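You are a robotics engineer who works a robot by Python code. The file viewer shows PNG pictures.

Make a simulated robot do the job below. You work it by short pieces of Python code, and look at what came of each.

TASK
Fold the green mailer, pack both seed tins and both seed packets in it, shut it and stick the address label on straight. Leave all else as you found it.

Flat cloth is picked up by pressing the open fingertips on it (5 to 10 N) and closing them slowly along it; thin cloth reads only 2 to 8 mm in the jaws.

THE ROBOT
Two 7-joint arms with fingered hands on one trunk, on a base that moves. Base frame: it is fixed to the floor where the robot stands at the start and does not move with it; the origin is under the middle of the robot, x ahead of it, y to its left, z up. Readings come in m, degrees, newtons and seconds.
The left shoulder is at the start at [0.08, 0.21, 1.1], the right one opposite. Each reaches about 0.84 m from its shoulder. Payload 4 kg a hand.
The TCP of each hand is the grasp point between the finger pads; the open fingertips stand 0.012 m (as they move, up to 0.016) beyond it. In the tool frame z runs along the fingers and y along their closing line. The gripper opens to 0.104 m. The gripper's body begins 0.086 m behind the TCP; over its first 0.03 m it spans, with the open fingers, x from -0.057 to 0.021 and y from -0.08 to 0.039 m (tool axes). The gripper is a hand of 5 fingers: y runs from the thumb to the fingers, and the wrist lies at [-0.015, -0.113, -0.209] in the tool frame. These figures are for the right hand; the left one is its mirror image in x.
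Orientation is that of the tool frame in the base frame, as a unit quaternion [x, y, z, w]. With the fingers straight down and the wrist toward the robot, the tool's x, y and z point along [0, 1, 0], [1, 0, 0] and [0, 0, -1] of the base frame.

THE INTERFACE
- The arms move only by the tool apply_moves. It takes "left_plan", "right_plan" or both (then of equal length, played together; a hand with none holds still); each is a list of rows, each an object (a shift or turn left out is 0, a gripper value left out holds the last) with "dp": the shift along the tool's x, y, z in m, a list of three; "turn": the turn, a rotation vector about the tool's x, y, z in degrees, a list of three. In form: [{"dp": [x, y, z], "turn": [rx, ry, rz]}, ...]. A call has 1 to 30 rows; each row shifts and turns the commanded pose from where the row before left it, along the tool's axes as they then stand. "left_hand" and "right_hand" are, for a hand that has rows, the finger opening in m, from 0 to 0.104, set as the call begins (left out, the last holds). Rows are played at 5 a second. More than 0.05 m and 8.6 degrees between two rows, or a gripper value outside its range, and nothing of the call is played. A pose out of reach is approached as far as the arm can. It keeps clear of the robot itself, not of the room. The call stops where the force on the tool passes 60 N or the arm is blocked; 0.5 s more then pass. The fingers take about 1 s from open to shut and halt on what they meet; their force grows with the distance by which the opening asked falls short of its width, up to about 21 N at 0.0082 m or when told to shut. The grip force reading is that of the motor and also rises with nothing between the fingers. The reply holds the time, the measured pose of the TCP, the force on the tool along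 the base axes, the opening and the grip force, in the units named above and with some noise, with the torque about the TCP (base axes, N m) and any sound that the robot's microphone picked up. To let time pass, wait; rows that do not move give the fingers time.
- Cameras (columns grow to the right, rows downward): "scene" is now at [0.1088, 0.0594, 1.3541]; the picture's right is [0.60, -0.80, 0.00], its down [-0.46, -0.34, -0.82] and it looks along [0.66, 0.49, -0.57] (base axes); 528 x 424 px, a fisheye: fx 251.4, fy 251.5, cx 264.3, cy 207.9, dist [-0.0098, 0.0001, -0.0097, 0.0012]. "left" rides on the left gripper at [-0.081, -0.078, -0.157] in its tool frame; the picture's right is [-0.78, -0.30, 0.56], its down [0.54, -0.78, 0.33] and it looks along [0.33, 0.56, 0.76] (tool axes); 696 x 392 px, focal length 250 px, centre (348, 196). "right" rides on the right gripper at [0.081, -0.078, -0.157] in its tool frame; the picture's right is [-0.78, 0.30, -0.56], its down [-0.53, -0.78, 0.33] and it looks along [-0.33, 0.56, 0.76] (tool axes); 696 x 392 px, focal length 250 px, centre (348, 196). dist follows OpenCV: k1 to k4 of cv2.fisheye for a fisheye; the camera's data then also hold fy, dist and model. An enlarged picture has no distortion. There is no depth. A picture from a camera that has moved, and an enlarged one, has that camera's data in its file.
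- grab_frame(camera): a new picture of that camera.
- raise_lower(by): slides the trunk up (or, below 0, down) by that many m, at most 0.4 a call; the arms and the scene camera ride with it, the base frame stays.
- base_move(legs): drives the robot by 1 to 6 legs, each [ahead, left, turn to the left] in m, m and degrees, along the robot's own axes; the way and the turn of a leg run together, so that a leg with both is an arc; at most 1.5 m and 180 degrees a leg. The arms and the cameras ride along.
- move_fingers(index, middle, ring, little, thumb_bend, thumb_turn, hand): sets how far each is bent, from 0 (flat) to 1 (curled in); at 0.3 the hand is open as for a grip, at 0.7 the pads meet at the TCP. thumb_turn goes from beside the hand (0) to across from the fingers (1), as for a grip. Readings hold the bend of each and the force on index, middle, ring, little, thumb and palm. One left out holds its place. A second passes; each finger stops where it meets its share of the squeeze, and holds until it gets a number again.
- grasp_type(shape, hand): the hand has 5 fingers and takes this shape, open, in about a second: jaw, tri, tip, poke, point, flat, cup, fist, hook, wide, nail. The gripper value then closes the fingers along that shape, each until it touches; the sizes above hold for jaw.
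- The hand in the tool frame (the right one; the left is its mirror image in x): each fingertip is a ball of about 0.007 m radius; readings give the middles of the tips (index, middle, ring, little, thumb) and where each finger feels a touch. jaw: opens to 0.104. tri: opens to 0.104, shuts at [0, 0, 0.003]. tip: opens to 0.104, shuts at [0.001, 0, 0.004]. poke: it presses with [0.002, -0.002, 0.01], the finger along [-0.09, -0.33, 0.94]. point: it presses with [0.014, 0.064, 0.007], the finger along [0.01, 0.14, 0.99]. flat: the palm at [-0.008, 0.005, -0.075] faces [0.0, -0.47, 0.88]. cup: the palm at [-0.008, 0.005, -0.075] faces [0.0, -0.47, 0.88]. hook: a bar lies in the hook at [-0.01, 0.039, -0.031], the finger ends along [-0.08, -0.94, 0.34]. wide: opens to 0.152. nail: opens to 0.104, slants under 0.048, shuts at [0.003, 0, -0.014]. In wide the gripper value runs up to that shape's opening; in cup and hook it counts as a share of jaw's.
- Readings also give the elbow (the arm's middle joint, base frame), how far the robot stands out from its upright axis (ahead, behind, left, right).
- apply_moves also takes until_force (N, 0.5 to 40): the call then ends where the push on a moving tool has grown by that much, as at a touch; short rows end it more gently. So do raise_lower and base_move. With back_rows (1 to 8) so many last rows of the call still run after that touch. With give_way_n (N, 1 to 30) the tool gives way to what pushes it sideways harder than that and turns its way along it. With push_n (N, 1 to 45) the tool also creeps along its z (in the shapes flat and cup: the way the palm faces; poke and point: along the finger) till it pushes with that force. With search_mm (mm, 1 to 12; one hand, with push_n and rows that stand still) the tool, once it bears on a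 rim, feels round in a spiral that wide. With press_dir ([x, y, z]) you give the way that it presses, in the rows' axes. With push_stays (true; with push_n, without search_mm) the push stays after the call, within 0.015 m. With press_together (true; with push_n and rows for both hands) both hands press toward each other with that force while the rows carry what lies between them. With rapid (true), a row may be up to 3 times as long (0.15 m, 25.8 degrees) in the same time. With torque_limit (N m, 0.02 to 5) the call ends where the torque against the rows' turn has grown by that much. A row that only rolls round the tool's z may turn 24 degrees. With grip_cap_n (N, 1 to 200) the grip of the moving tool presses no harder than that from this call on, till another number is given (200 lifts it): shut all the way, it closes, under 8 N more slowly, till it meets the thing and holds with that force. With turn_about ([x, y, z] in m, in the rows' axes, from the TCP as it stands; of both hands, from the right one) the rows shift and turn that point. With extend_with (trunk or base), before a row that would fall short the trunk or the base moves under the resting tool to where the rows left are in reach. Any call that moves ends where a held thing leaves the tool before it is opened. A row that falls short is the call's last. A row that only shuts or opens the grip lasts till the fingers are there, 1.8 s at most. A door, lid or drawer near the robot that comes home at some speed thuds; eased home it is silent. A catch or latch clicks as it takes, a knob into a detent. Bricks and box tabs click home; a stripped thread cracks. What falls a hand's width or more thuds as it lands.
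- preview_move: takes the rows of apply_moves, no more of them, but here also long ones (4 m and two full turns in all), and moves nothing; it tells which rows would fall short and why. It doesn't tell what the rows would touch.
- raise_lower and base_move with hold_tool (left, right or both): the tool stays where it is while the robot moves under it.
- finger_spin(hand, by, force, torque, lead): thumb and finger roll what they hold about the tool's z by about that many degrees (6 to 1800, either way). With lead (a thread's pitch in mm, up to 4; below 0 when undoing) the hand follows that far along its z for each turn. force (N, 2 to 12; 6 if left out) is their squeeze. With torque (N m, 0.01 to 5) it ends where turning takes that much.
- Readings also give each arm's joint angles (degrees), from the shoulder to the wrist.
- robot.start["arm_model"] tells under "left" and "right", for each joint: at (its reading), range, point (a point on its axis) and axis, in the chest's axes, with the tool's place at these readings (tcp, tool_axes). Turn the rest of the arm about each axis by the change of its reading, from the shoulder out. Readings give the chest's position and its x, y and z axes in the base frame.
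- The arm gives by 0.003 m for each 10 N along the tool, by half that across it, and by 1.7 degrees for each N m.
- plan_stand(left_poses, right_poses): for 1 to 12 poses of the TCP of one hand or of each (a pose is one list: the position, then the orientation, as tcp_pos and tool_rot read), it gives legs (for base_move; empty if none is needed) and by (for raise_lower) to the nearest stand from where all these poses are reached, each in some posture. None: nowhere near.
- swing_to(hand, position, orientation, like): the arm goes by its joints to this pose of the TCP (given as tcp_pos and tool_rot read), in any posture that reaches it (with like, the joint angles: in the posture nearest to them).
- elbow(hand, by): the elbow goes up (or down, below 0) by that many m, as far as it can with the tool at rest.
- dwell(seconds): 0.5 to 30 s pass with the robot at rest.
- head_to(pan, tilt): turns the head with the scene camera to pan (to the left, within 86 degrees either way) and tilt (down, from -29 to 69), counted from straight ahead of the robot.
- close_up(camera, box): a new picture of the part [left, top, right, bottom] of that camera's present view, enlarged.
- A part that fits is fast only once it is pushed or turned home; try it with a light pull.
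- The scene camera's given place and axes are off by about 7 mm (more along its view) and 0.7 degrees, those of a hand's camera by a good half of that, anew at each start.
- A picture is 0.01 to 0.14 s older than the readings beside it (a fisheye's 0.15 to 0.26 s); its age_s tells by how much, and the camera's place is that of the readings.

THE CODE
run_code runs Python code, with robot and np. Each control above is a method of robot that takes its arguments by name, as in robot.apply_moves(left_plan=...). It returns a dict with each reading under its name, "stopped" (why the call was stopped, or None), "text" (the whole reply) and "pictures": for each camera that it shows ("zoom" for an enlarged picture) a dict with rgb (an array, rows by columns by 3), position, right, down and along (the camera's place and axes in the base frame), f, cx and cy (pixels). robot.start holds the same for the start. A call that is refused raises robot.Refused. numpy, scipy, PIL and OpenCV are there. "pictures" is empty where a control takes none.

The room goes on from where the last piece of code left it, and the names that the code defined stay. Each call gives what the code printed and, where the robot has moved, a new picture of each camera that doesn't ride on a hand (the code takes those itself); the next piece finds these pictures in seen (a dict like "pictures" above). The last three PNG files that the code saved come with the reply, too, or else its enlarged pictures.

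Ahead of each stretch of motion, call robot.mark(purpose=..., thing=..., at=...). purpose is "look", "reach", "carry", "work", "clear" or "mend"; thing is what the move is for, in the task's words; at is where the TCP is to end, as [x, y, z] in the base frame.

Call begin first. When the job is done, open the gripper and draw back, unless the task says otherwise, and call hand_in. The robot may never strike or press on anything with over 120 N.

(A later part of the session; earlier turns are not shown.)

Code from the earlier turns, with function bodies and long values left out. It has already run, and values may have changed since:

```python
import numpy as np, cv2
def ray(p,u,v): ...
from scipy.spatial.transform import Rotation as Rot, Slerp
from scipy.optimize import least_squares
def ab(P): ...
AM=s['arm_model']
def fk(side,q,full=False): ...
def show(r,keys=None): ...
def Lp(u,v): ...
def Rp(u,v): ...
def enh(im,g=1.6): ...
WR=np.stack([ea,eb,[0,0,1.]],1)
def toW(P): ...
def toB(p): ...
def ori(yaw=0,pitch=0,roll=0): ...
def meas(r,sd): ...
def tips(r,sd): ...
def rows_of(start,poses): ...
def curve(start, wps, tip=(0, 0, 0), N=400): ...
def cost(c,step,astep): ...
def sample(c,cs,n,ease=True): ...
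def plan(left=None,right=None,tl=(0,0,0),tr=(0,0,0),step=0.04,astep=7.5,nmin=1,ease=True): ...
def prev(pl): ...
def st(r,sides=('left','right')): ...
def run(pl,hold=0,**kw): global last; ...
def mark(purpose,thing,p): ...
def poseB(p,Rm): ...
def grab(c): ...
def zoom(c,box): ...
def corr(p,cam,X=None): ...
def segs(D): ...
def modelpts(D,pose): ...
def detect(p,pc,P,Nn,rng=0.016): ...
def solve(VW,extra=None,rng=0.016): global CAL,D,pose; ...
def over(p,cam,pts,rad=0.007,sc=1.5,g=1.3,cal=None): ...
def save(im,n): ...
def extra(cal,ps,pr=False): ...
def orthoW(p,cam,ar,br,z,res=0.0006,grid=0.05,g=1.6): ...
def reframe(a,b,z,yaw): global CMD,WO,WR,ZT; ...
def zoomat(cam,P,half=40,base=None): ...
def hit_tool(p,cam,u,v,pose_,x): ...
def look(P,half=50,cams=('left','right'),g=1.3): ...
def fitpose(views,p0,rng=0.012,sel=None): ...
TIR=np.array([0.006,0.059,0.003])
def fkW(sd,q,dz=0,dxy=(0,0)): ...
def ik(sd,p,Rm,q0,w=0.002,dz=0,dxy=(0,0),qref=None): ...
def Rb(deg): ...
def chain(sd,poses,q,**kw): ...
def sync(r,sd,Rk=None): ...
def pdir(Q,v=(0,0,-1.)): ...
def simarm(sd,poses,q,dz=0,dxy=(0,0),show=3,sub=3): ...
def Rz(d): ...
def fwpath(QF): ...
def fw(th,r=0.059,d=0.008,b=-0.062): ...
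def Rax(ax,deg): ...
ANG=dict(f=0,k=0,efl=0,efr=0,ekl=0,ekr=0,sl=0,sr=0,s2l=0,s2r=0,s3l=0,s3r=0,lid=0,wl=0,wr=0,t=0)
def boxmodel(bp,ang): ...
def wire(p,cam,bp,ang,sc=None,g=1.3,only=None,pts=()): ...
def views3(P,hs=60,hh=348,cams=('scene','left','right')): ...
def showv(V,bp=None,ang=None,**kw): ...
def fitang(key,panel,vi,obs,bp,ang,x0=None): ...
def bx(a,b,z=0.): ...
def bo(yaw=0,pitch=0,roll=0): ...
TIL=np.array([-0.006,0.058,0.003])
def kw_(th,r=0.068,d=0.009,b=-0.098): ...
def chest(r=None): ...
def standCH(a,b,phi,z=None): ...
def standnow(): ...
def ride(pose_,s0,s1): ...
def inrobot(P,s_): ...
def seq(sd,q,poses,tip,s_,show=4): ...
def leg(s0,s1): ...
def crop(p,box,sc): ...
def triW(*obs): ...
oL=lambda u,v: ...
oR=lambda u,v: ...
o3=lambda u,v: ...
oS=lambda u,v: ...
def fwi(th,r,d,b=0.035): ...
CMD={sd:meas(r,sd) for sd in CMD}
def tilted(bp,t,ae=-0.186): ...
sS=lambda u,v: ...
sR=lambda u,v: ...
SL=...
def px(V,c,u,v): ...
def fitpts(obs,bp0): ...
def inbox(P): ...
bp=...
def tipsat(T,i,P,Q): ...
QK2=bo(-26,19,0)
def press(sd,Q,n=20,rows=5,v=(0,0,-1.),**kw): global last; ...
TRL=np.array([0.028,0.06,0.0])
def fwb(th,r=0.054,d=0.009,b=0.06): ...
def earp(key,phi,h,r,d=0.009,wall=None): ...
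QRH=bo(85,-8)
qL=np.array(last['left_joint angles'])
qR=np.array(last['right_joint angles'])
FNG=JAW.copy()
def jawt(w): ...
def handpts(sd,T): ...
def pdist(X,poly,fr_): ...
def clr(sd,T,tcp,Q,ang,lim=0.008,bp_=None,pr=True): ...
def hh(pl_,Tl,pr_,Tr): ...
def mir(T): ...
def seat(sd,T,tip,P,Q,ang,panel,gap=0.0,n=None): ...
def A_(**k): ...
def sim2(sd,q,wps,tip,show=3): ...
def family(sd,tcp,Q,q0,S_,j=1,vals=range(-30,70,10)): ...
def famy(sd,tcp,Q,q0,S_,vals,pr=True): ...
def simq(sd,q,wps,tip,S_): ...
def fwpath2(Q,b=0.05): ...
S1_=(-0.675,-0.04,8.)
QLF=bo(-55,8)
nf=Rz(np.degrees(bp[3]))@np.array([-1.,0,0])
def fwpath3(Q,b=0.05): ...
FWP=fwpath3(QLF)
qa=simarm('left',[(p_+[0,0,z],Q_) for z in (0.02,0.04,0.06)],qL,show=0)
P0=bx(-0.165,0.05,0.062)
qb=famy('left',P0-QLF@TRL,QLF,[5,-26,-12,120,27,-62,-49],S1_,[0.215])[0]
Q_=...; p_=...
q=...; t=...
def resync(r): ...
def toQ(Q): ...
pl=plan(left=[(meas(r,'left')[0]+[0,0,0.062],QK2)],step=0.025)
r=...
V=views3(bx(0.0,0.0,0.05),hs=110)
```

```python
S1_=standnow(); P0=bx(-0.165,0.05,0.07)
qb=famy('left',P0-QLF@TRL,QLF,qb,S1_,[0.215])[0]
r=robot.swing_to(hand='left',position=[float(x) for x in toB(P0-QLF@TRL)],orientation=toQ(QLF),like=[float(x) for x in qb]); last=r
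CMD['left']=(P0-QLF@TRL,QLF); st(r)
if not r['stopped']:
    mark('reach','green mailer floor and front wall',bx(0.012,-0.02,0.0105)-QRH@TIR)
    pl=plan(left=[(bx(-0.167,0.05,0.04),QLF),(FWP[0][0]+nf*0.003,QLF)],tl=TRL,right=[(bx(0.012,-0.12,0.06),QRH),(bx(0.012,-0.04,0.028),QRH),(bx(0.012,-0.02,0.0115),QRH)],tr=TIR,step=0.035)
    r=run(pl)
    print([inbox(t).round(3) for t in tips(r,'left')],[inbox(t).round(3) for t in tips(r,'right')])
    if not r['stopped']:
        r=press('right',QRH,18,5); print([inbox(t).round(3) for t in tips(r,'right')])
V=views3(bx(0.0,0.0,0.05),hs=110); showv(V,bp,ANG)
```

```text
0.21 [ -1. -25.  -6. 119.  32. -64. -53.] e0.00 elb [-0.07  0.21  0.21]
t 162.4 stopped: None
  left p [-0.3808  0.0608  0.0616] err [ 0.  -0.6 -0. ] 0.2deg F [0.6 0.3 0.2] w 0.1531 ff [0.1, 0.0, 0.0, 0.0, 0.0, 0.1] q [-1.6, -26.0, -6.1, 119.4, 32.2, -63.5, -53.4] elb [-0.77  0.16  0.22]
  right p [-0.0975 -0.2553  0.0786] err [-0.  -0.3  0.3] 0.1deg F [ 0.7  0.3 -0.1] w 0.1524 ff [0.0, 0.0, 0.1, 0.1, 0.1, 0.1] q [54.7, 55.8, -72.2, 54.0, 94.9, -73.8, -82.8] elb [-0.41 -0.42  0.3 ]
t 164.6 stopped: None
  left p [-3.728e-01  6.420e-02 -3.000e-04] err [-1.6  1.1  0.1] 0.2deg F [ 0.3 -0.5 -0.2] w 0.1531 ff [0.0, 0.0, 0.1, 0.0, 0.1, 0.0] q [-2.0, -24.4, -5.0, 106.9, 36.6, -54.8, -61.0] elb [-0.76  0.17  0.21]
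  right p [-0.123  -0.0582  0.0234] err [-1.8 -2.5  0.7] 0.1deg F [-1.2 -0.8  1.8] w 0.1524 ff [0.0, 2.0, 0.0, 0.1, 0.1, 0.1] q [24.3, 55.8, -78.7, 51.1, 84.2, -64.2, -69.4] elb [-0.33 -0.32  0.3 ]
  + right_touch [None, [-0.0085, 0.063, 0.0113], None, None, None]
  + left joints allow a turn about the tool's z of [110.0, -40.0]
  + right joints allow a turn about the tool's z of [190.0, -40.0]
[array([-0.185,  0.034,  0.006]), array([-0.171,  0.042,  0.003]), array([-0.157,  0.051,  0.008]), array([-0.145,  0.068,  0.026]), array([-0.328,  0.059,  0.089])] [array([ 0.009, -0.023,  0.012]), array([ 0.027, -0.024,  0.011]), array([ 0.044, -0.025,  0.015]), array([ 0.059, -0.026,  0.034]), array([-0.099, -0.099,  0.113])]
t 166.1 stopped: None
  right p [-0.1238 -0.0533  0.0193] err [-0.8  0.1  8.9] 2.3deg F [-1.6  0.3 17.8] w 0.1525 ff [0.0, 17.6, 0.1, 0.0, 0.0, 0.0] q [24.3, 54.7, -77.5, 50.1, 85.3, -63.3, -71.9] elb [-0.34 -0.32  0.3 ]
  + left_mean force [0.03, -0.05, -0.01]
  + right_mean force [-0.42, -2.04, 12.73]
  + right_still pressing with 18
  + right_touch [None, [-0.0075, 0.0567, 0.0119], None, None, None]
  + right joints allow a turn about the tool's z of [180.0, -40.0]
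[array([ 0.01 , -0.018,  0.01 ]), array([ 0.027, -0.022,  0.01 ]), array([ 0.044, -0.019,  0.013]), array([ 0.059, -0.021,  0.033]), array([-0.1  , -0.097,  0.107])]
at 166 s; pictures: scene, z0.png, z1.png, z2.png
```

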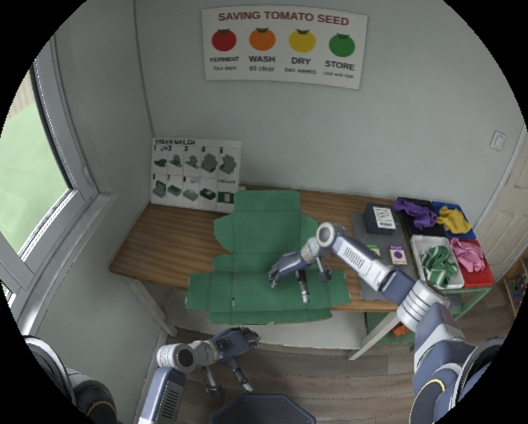

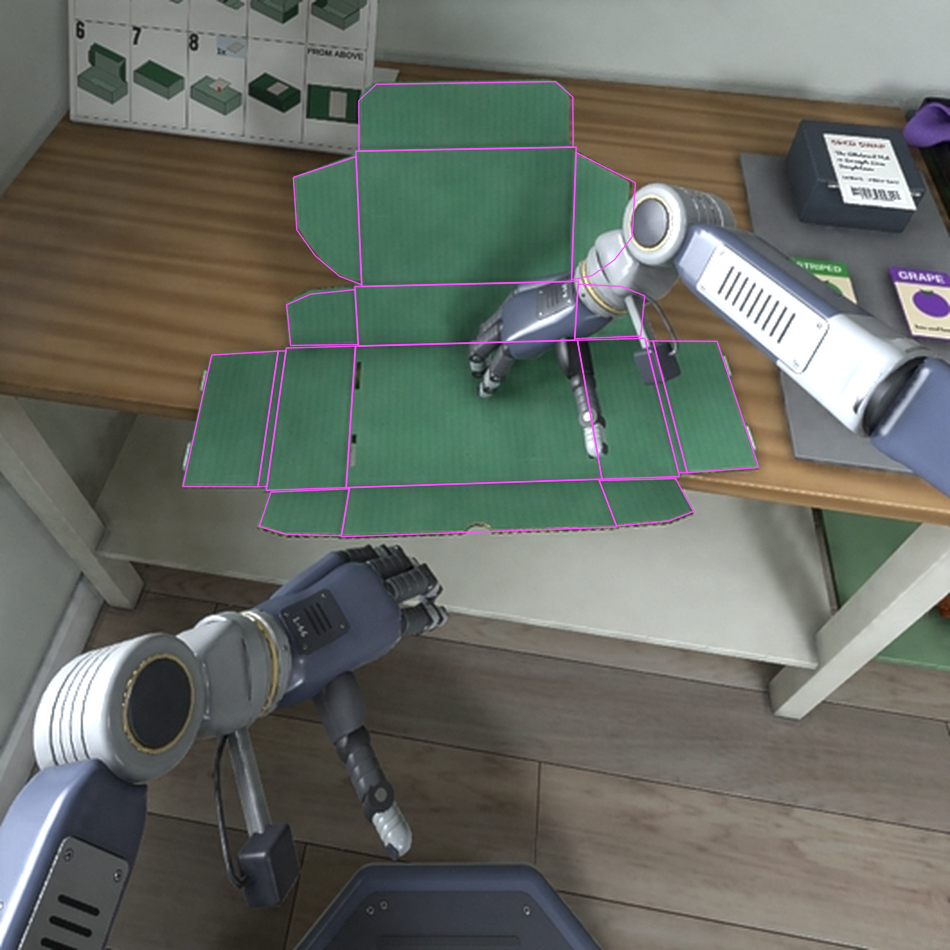

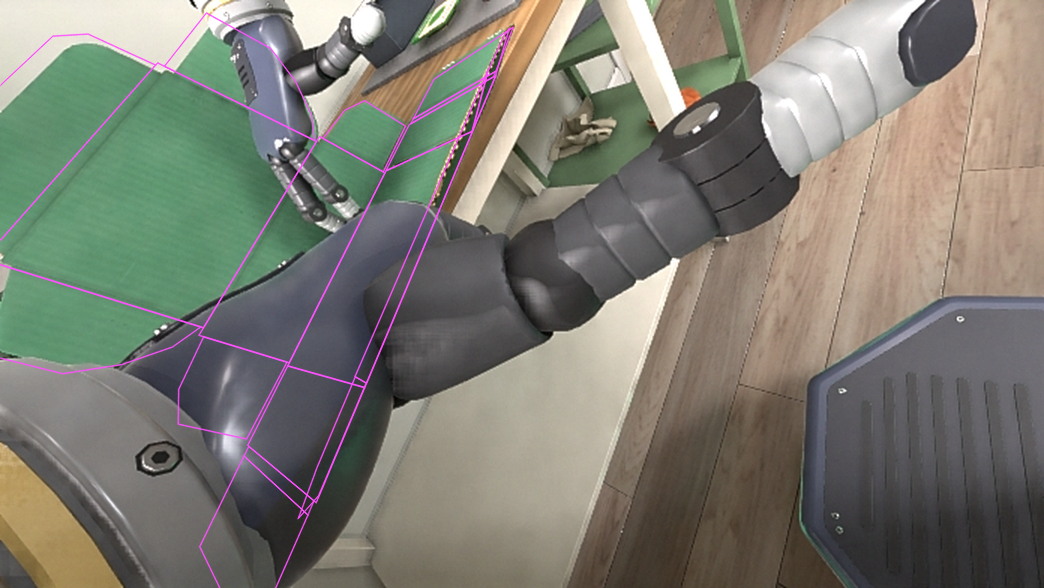

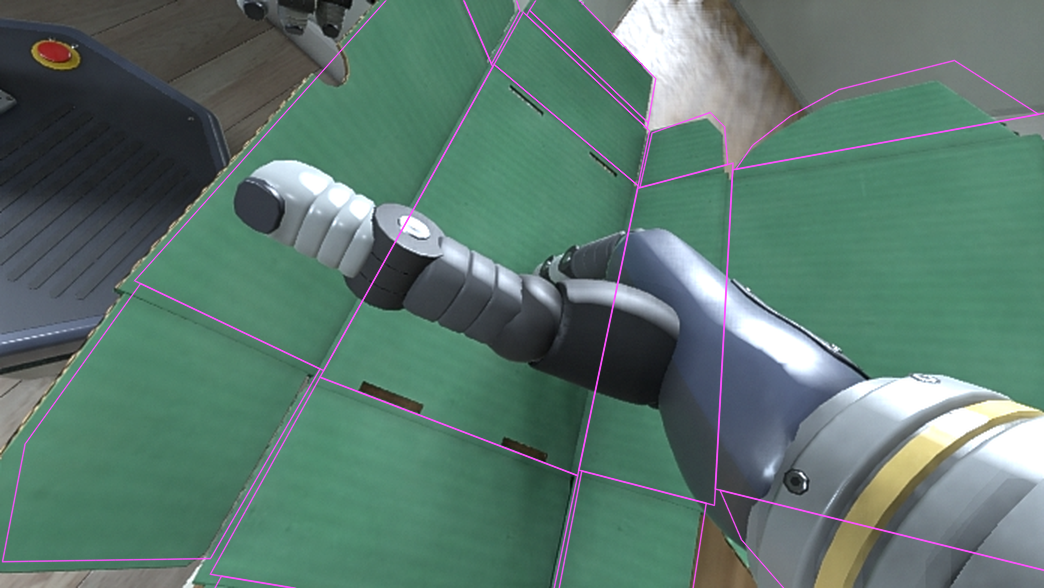

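```python
mark('work','green mailer front wall',FWP[-1][0]-QLF@TRL)
r=run(plan(left=FWP[1:4],tl=TRL,step=0.02))
print([inbox(t).round(3) for t in tips(r,'left')])
if not r['stopped']:
    r=run(plan(left=FWP[4:],tl=TRL,step=0.007,ease=False),until_force=4)
    print([inbox(t).round(3) for t in tips(r,'left')])
V=views3(bx(0.0,0.0,0.05),hs=90); ANG['f']=133; showv(V,bp,ANG)
```

```text
t 168.0 stopped: None
  left p [-0.2822  0.0805  0.0447] err [-0.   1.6  2. ] 0.2deg F [-1.6 -0.7  0.4] w 0.1531 ff [0.1, 0.0, 0.0, 1.8, 0.1, 0.0] q [-1.3, -4.9, -4.0, 102.0, 34.2, -67.4, -52.5] elb [-0.67  0.17  0.18]
  + left_touch [None, None, None, [0.05, 0.058, -0.0145], None]
  + right_still pressing with 18
  + right_touch [None, [-0.0088, 0.0589, 0.0123], None, None, None]
  + left joints allow a turn about the tool's z of [190.0, -130.0]
[array([-0.094,  0.034,  0.051]), array([-0.079,  0.042,  0.048]), array([-0.065,  0.051,  0.054]), array([-0.052,  0.067,  0.072]), array([-0.236,  0.059,  0.134])]
t 169.6 stopped: None
  left p [-0.2568  0.0839  0.0376] err [1.  0.6 1.3] 0.4deg F [-1.3 -0.7  2. ] w 0.1531 ff [0.0, 0.0, 3.4, 0.0, 0.0, 0.0] q [-1.1, -0.4, -3.8, 96.9, 35.2, -66.9, -53.5] elb [-0.64  0.18  0.18]
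  + left_touch [None, None, [0.0238, 0.0636, 0.0049], None, None]
  + right_still pressing with 18
  + right_touch [None, [-0.0087, 0.0605, 0.0125], None, None, None]
  + left joints allow a turn about the tool's z of [180.0, -150.0]
[array([-0.068,  0.033,  0.044]), array([-0.054,  0.041,  0.042]), array([-0.044,  0.048,  0.046]), array([-0.027,  0.067,  0.064]), array([-0.211,  0.058,  0.126])]
at 170 s; pictures: scene, z0.png, z1.png, z2.png
```

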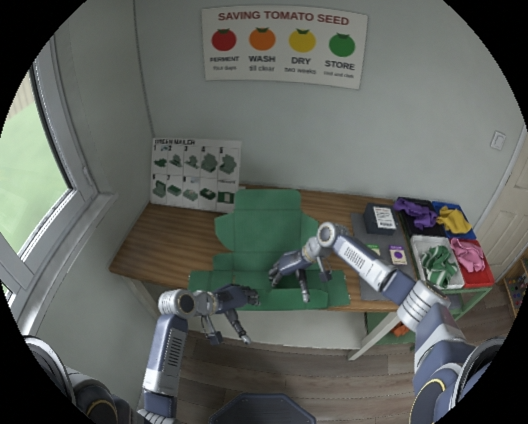

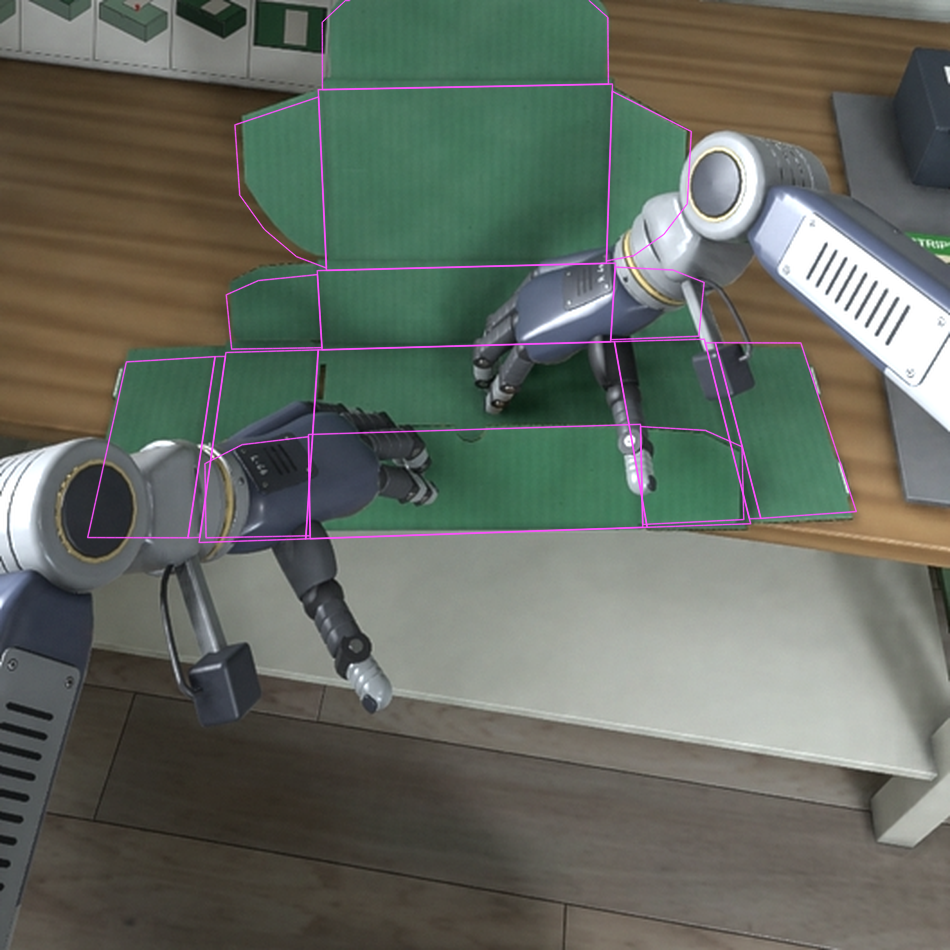

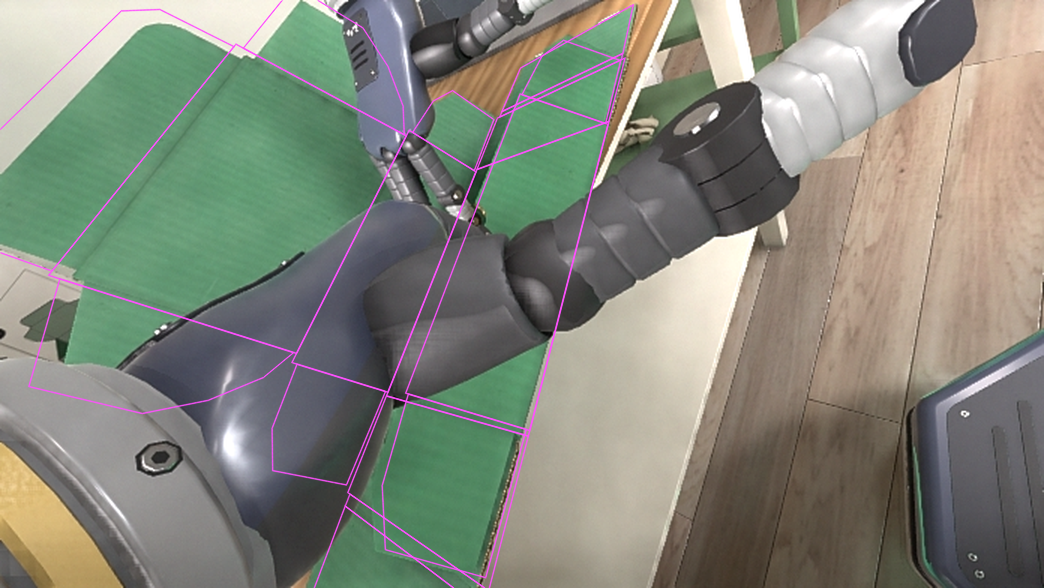

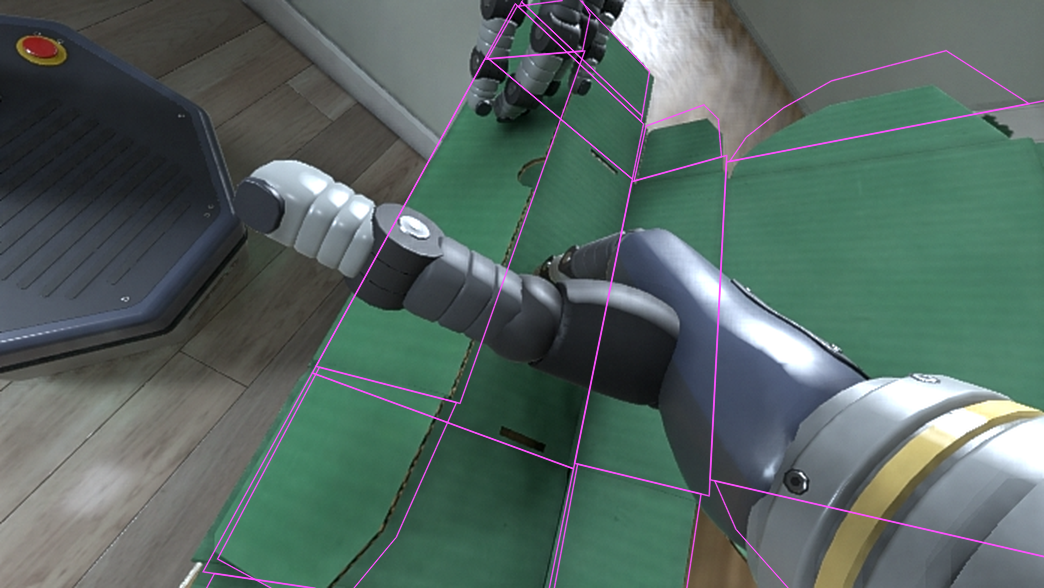

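```python
dn=Rz(np.degrees(bp[3]))@np.array([0.68,0,-0.73])
r=run(plan(left=[(FWP[-1][0]+dn*0.011,QLF)],tl=TRL,step=0.004,ease=False),until_force=3)
print([inbox(t).round(3) for t in tips(r,'left')])
zf=zoomat('scene',bx(-0.03,0,0.04),60); zr=grab('right')
CMD['left']=(CMD['left'][0],QLF)
mark('reach','green mailer back left ear',bx(-0.06,0.15,0.10)-bo(-60,10)@TRL)
r=run(plan(left=[FWP[4],FWP[3],FWP[2],(bx(-0.112,0.055,0.045),QLF),(bx(-0.122,0.08,0.075),bo(-57,9)),(bx(-0.06,0.15,0.10),bo(-60,10))],tl=TRL,step=0.025))
V=views3(bx(0.0,0.03,0.05),hs=80); ANG['f']=73; showv(V,bp,ANG)
```

```text
t 170.8 stopped: stopped in row 2 (left hand): the force on the tool changed by as much as was asked; the commanded pose now lies on the row's line, as far along as the tool got
  left p [-0.2575  0.0846  0.0378] err [0. 0. 0.] 0.6deg F [-2.5  1.1  2.6] w 0.1531 ff [0.1, 0.0, 2.8, 0.0, 0.0, 0.0] q [-1.0, -0.4, -3.6, 96.6, 35.6, -66.9, -54.3] elb [-0.64  0.18  0.17]
  + left_touch [None, None, [0.0336, 0.0681, 0.004], None, None]
  + right_still pressing with 18
  + right_touch [None, [-0.0081, 0.0605, 0.011], None, None, None]
  + left joints allow a turn about the tool's z of [180.0, -150.0]
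  + stopped in row 2 (left hand) the force on the tool changed by as much as was asked; the commanded pose now lies on the row's line, as far along as the tool got
[array([-0.069,  0.034,  0.044]), array([-0.054,  0.041,  0.043]), array([-0.036,  0.049,  0.049]), array([-0.028,  0.067,  0.064]), array([-0.212,  0.06 ,  0.127])]
t 174.5 stopped: None
  left p [-0.2932  0.1827  0.0867] err [-0.5 -0.6 -2.9] 0.3deg F [-0.2  0.7  1.2] w 0.1531 ff [0.1, 0.0, 0.1, 0.1, 0.1, 0.1] q [6.6, 1.8, 12.7, 103.7, 45.0, -91.3, -70.0] elb [-0.63  0.17  0.17]
  + right_still pressing with 18
  + right_touch [None, [-0.0076, 0.0611, 0.0112], None, None, None]
  + left joints allow a turn about the tool's z of [180.0, -140.0]
at 174 s; pictures: scene, z0.png, z1.png, z2.png
```

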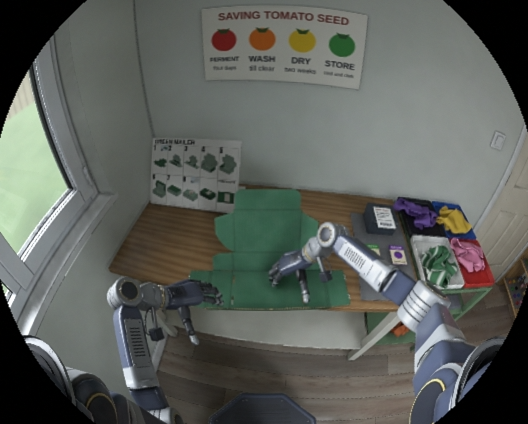

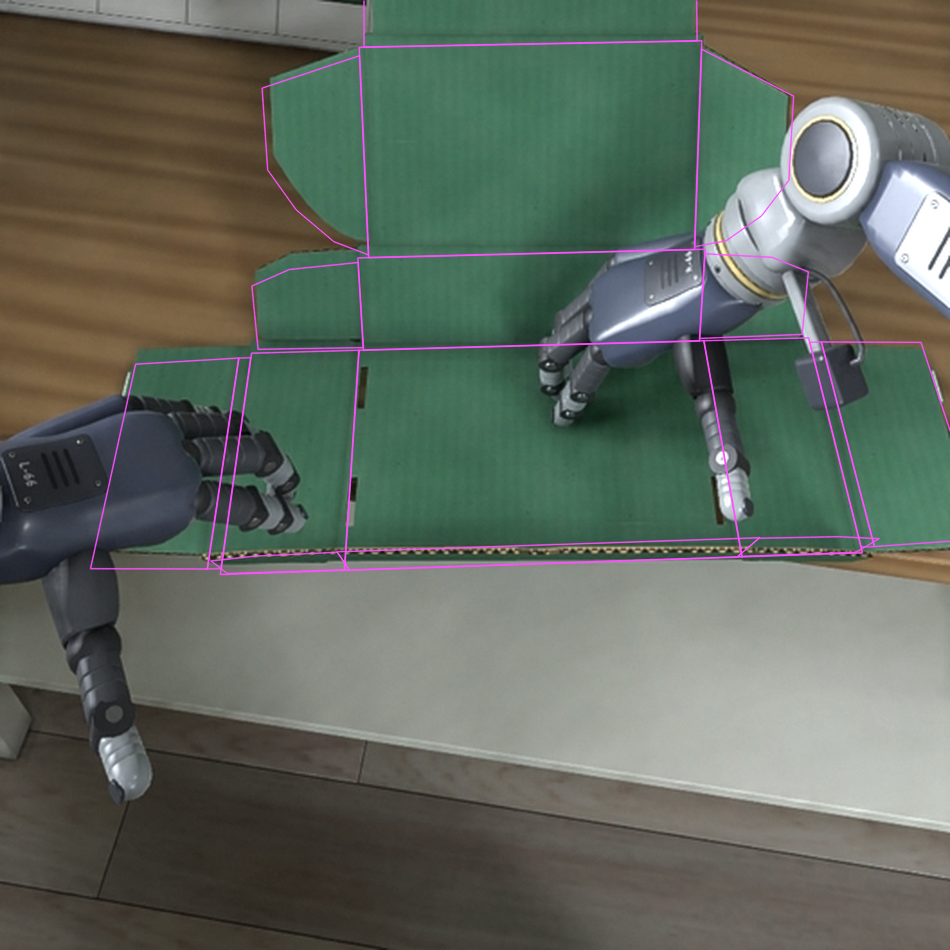

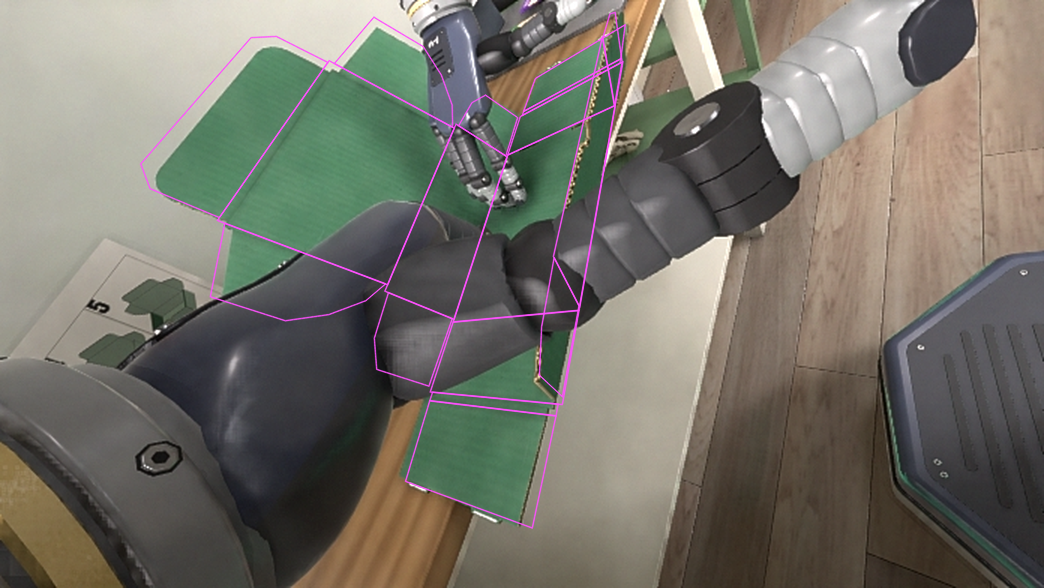

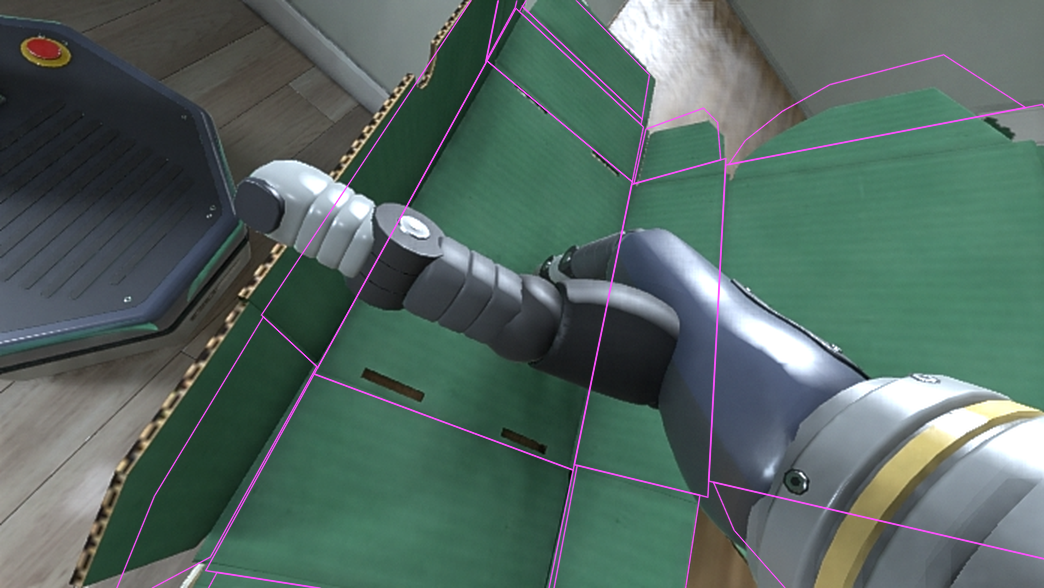

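```python
def fitgen(keys,obs,V,bp0=None,ang0=None,pr=True):
    # obs: (spec, cam, u, v); spec = SL key | (panel, vertex) | (panel, v1, v2) edge
    bp0=np.array(bp if bp0 is None else bp0,float); ang0=dict(ANG if ang0 is None else ang0)
    R_=[]
    for sp,c,u,v in obs:
        _,p,uu,vv=px(V,c,u,v); pc=corr(p,c); d=WR.T@ray(pc,uu,vv); R_.append((sp,toW(pc['position']),d/np.linalg.norm(d),0.6 if c=='scene' else 1.0))
    idx={'a':0,'b':1,'yaw':3}
    def unpack(x):
        b_=bp0.copy(); a_=dict(ang0)
        for k,v in zip(keys,x):
            if k in idx: b_[idx[k]]=np.radians(v) if k=='yaw' else v/1000
            else: a_[k]=v
        return b_,a_
    def res(x,each=False):
        b_,a_=unpack(x); M,Fr=boxmodel(b_,a_); o=[]
        for sp,c,d,w in R_:
            if isinstance(sp,str): P=Fr['base'][0]+Fr['base'][1]@np.array([*SL[sp],0]); o.append(np.cross(P-c,d)*1000*w)
            elif len(sp)==2: o.append(np.cross(M[sp[0]][sp[1]]-c,d)*1000*w)
            else:
                A,B=M[sp[0]][sp[1]],M[sp[0]][sp[2]]; n=np.cross(B-A,d); o.append(np.array([(A-c)@n/np.linalg.norm(n)])*1000*w)
        return [round(float(np.linalg.norm(e)),1) for e in o] if each else np.concatenate(o)
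    x0=[(np.degrees(bp0[3]) if k=='yaw' else bp0[idx[k]]*1000) if k in idx else ang0[k] for k in keys]
    so=least_squares(res,x0,loss='soft_l1',f_scale=1.5)
    if pr: print({k:round(float(v),1) for k,v in zip(keys,so.x)},'res',res(so.x,True))
    return unpack(so.x)
obs=[('kl','scene',363,387),('fl','scene',352,502),('fr','scene',718,500),('Lk','scene',137,350),('fr','right',393,385),('kr','right',524,440),('kl','right',606,163),('fl','right',534,102),('Lf','left',520,523),('Lk','left',402,476),
     (('front',1,2),'right',405,82),(('front',1,2),'right',250,288),(('front',1,2),'scene',450,551),(('front',1,2),'left',572,195),(('back',2),'right',733,178),(('ekl',2),'right',711,121),(('ekl',2),'scene',257,268),(('lid',2),'left',226,222),(('lid',1),'left',334,70),(('lid',2),'scene',366,38)]
bp,ANG=fitgen(['a','b','yaw','f','k','lid'],obs,V)
showv(V,bp,ANG)
```

```text
{'a': -146.2, 'b': 20.2, 'yaw': 8.4, 'f': 68.7, 'k': 60.4, 'lid': 2.4} res [1.5, 1.0, 0.6, 1.4, 1.2, 0.2, 1.9, 2.1, 2.6, 2.2, 0.3, 0.6, 0.3, 1.4, 1.5, 2.2, 1.0, 3.6, 3.1, 1.7]
at 174 s; pictures: z0.png, z1.png, z2.png
```

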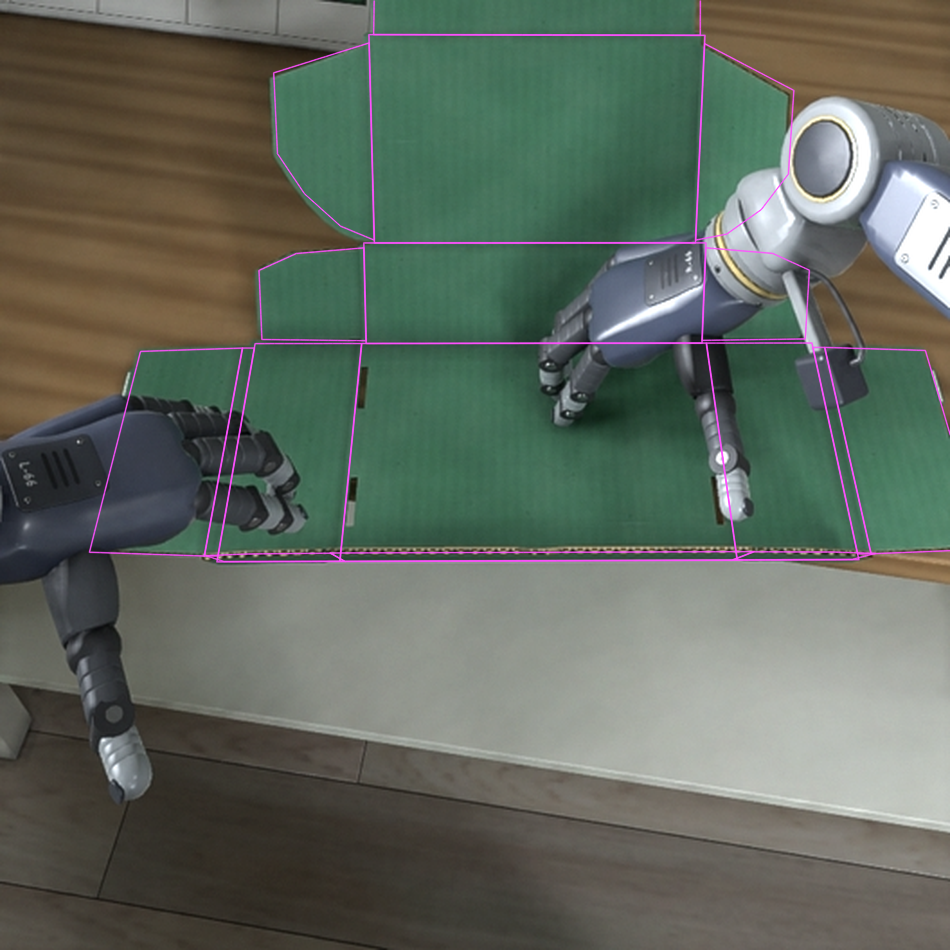

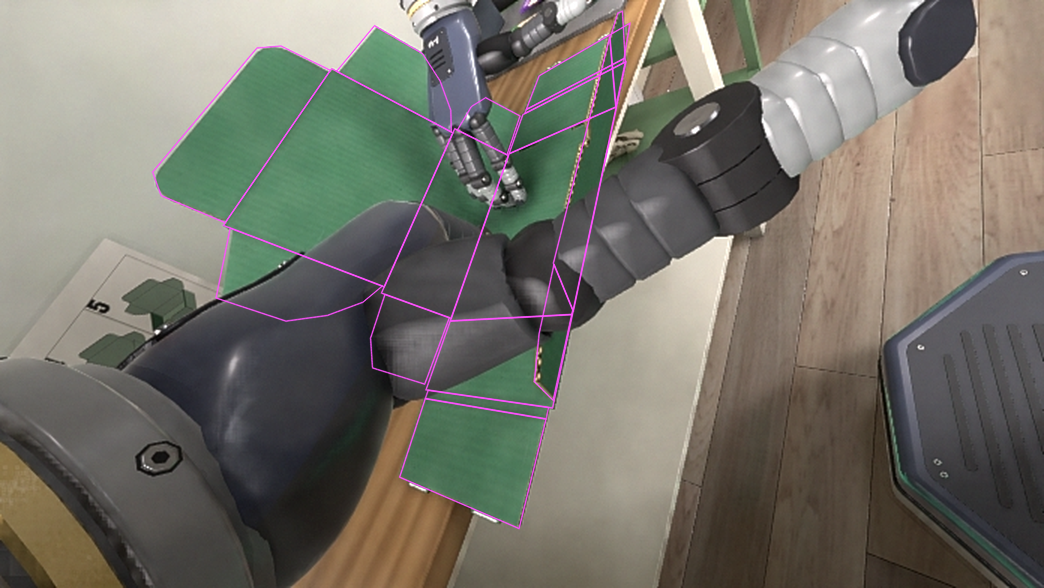

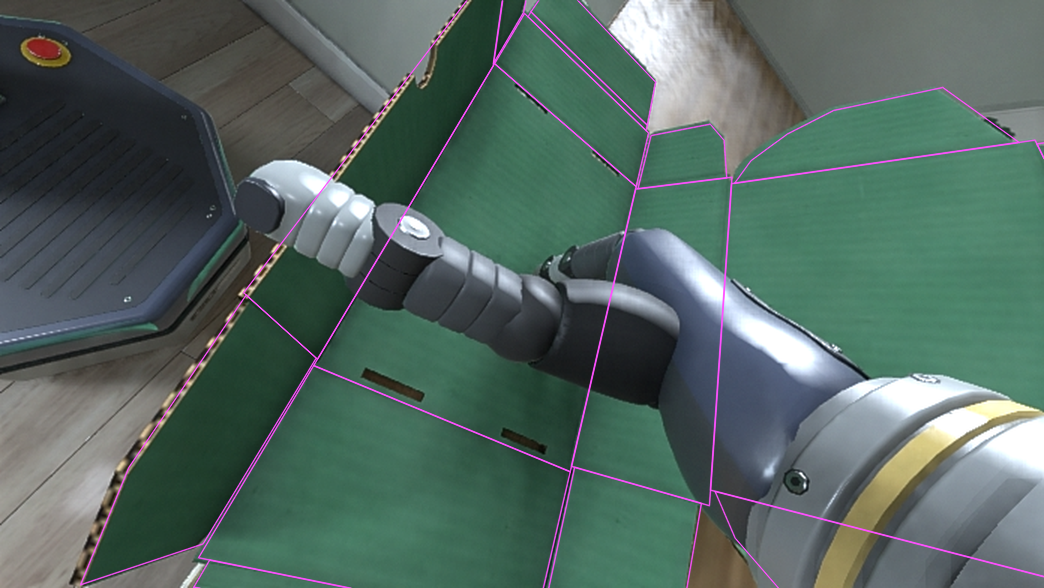

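```python
def earwp(key,phi,wall,r_,z_,Q,gap=0.0):
    sd='left' if key[2]=='l' else 'right'; tip=TIL if sd=='left' else TIR
    a=A_(**{key:phi,('f' if key[1]=='f' else 'k'):wall})
    P1=earp(key,phi,0.0,r_,0.0,wall); P2=earp(key,phi,0.06,r_,0.0,wall); P=P1+(P2-P1)*(z_-P1[2])/(P2[2]-P1[2])
    n=-boxmodel(bp,a)[1][key][1][:,2]; n[2]=0; n/=np.linalg.norm(n)
    P=seat(sd,FNG,tip,P+n*0.008,Q,a,key,gap,n=n); print(key,phi,inbox(P).round(3),clr(sd,FNG,P-Q@tip,Q,a,0.012)); return (P,Q)
EK=[earwp('ekl',*x) for x in ((0,60,0.043,0.024,bo(-72,8),0.006),(30,70,0.046,0.032,bo(-68,8)),(60,68,0.05,0.04,bo(-60,8)),(90,60,0.054,0.046,bo(-50,8)),(115,57,0.056,0.047,bo(-38,8)),(137,55,0.056,0.046,bo(-28,8)))]
ANG['ekl']=70
EF=[earwp('efl',*x) for x in ((0,69,0.04,0.028,bo(-35,8),0.006),(30,76,0.044,0.034,bo(-40,8)),(60,74,0.048,0.04,bo(-48,8)),(90,69,0.052,0.044,bo(-58,8)),(115,66,0.055,0.044,bo(-66,8)),(137,64,0.055,0.043,bo(-72,8)))]
ANG['ekl']=0
print(hh((EK[-1][0]-EK[-1][1]@TIL,EK[-1][1]),FNG,meas(last,'right'),FNG))
q,t=simq('left',np.array(last['left_joint angles']),[(bx(0.07,0.165,0.085),bo(-70,8)),(bx(0.125,0.16,0.06),EK[0][1])]+EK,TIL,S1_);print(t)
```

```text
ekl 0 [0.125 0.157 0.024] {'ekl': ('i4', 6)}
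ekl 30 [0.077 0.163 0.032] {'ekl': ('i4', 0)}
ekl 60 [0.048 0.148 0.04 ] {'ekl': ('i4', 0)}
ekl 90 [0.038 0.123 0.046] {'ekl': ('i7', 0)}
ekl 115 [0.04  0.099 0.047] {'ekl': ('i7', 0)}
ekl 137 [0.053 0.08  0.046] {'ekl': ('i7', 0)}
efl 0 [-0.125  0.154  0.028] {'efl': ('l7', 6)}
efl 30 [-0.07   0.158  0.034] {'efl': ('m7', 0)}
efl 60 [-0.047  0.146  0.04 ] {'efl': ('i7', 0)}
efl 90 [-0.035  0.123  0.044] {'efl': ('i7', 0)}
efl 115 [-0.035  0.099  0.044] {'efl': ('i7', 0)}
efl 137 [-0.047  0.08   0.043] {'efl': ('i7', 0)}
('i7', 'r5', 90)
ey0.20 err0.000 q4min7 marg20 q[-12.  12.   8.  85.  18. -56. -29.]
at 174 s; pictures: none, as the robot has not moved
```

```python
def chk(sd,pl,T,ang,lim=0.006,sub=2):
    ps=[CMD[sd]]+pl[sd]; o={}
    for j in range(len(ps)-1):
        for f in np.arange(1,sub+1)/sub:
            p=ps[j][0]*(1-f)+ps[j+1][0]*f; Q=ps[j][1]@Rot.from_rotvec(f*Rot.from_matrix(ps[j][1].T@ps[j+1][1]).as_rotvec()).as_matrix()
            for k,(n_,d) in clr(sd,T,p,Q,ang,lim).items():
                if k not in o or d<o[k][1]: o[k]=(n_,d,'row%d'%(j+1))
    print(sd,len(ps)-1,'rows',o)
EK[0]=earwp('ekl',0,60,0.043,0.024,bo(-66,6),0.005); EK[1]=earwp('ekl',30,70,0.046,0.032,bo(-66,8))
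app=[(bx(0.06,0.168,0.08),bo(-55,6)),(bx(0.108,0.17,0.072),bo(-55,5)),(bx(0.130,0.166,0.052),bo(-60,5)),EK[0]]
pl=plan(left=app,tl=TIL,step=0.035); chk('left',pl,FNG,ANG,0.012)
q,t=simq('left',np.array(last['left_joint angles']),app+EK[1:],TIL,S1_);print(t)
```

```text
ekl 0 [0.125 0.157 0.024] {'ekl': ('i4', 5)}
ekl 30 [0.077 0.164 0.032] {'ekl': ('i4', 0)}
left 9 rows {'ekl': ('i4', 5, 'row9')}
ey0.20 err0.000 q4min24 marg23 q[-13.  12.   9.  85.  18. -56. -29.]
at 174 s; pictures: none, as the robot has not moved
```

```python
r=run(pl)
if not r['stopped']:
    mark('work','green mailer back left ear',EK[-1][0]-EK[-1][1]@TIL)
    r=run(plan(left=EK[1:5],tl=TIL,step=0.018))
print([inbox(t).round(3) for t in tips(r,'left')])
V=views3(bx(0.03,0.08,0.05),hs=60); showv(V,bp,A_(ekl=115,k=57))
```

```text
t 176.9 stopped: None
  left p [-0.0689  0.2452  0.0178] err [ 2.7 -0.7 -3.1] 0.3deg F [ 0.1  0.9 -0.4] w 0.1531 ff [0.1, 0.0, 0.0, 0.0, 0.1, 0.1] q [11.2, 54.7, 9.5, 18.3, 37.4, -70.8, -94.9] elb [-0.4   0.26  0.28]
  + right_still pressing with 18
  + right_touch [None, [-0.0082, 0.0607, 0.0107], None, None, None]
  + left joints allow a turn about the tool's z of [0.0, -160.0]
t 179.4 stopped: None
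  left p [-0.1669  0.1567  0.04  ] err [ 1.3 -0.9 -1.9] 0.3deg F [-0.4  0.4  0.3] w 0.1492 ff [0.6, 0.0, 0.0, 0.0, 0.0, 0.0] q [-5.9, 13.1, 9.4, 83.6, 29.1, -63.4, -47.0] elb [-0.57  0.18  0.18]
  + left_touch [[-0.0163, 0.0631, 0.0076], None, None, None, None]
  + right_still pressing with 18
  + right_touch [None, [-0.0084, 0.0618, 0.0111], None, None, None]
  + left joints allow a turn about the tool's z of [150.0, -200.0]
[array([0.037, 0.095, 0.044]), array([0.053, 0.11 , 0.045]), array([0.062, 0.123, 0.048]), array([0.07 , 0.142, 0.066]), array([-0.103,  0.08 ,  0.129])]
at 180 s; pictures: scene, z0.png, z1.png, z2.png
```

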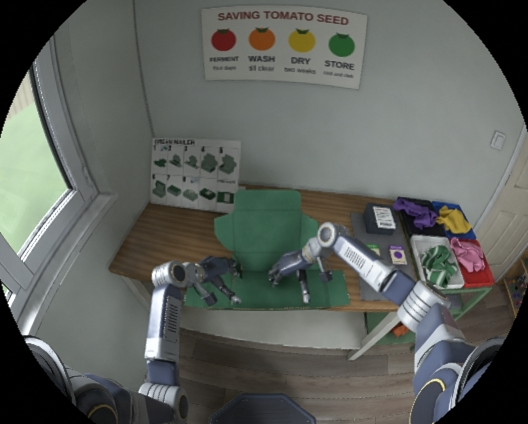

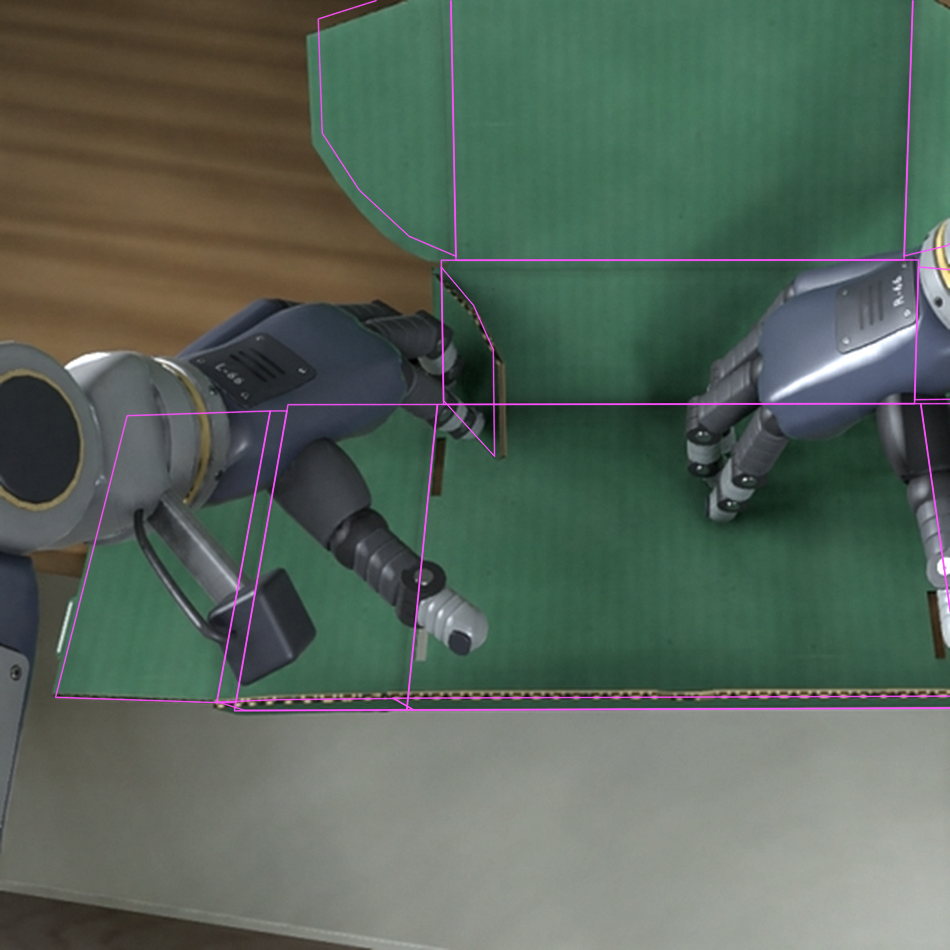

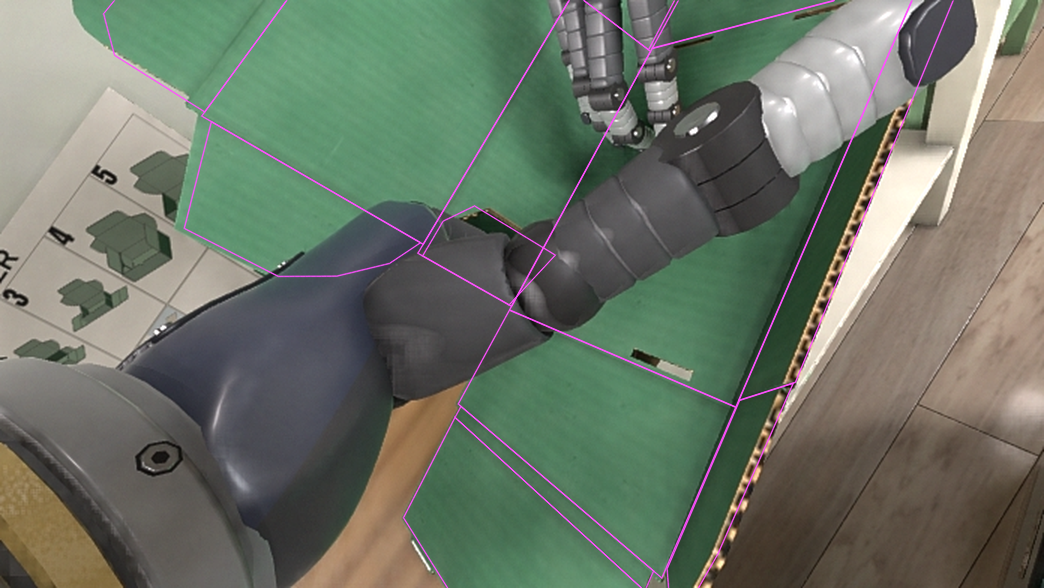

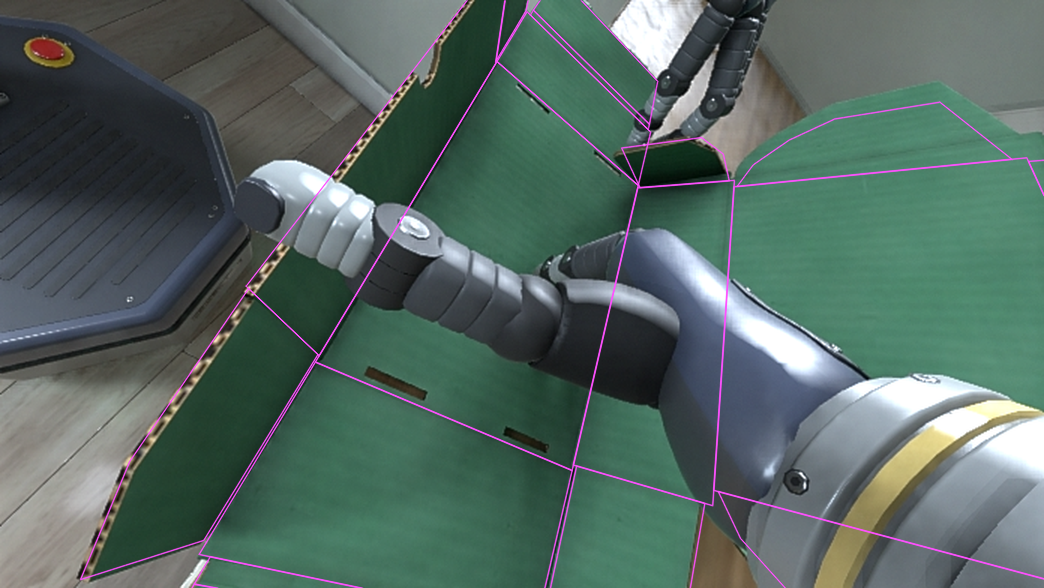

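```python
E2=[earwp('ekl',130,60,0.056,0.045,bo(-32,8)),earwp('ekl',143,58,0.056,0.044,bo(-27,8))]
r=run(plan(left=E2,tl=TIL,step=0.006,astep=3,ease=False),until_force=1.6)
print([inbox(t).round(3) for t in tips(r,'left')])
V=views3(bx(0.03,0.08,0.05),hs=60); showv(V,bp,A_(ekl=137,k=59))
```

```text
ekl 130 [0.045 0.086 0.045] {'ekl': ('i7', 0)}
ekl 143 [0.054 0.076 0.044] {'ekl': ('i7', 0)}
t 181.7 stopped: None
  left p [-0.1554  0.1257  0.0361] err [ 1.4 -1.5 -2.8] 0.2deg F [-0.7 -0.2  0.5] w 0.147 ff [0.6, 0.0, 0.1, 0.0, 0.0, 0.0] q [-13.0, 11.6, 6.9, 84.5, 16.5, -54.3, -25.6] elb [-0.58  0.18  0.18]
  + left_touch [[-0.0167, 0.0574, 0.0095], None, None, None, None]
  + right_still pressing with 18
  + right_touch [None, [-0.008, 0.0621, 0.0105], None, None, None]
  + left joints allow a turn about the tool's z of [160.0, -180.0]
[array([0.046, 0.073, 0.038]), array([0.064, 0.088, 0.041]), array([0.07 , 0.103, 0.044]), array([0.075, 0.123, 0.062]), array([-0.084,  0.03 ,  0.125])]
at 182 s; pictures: scene, z0.png, z1.png, z2.png
```

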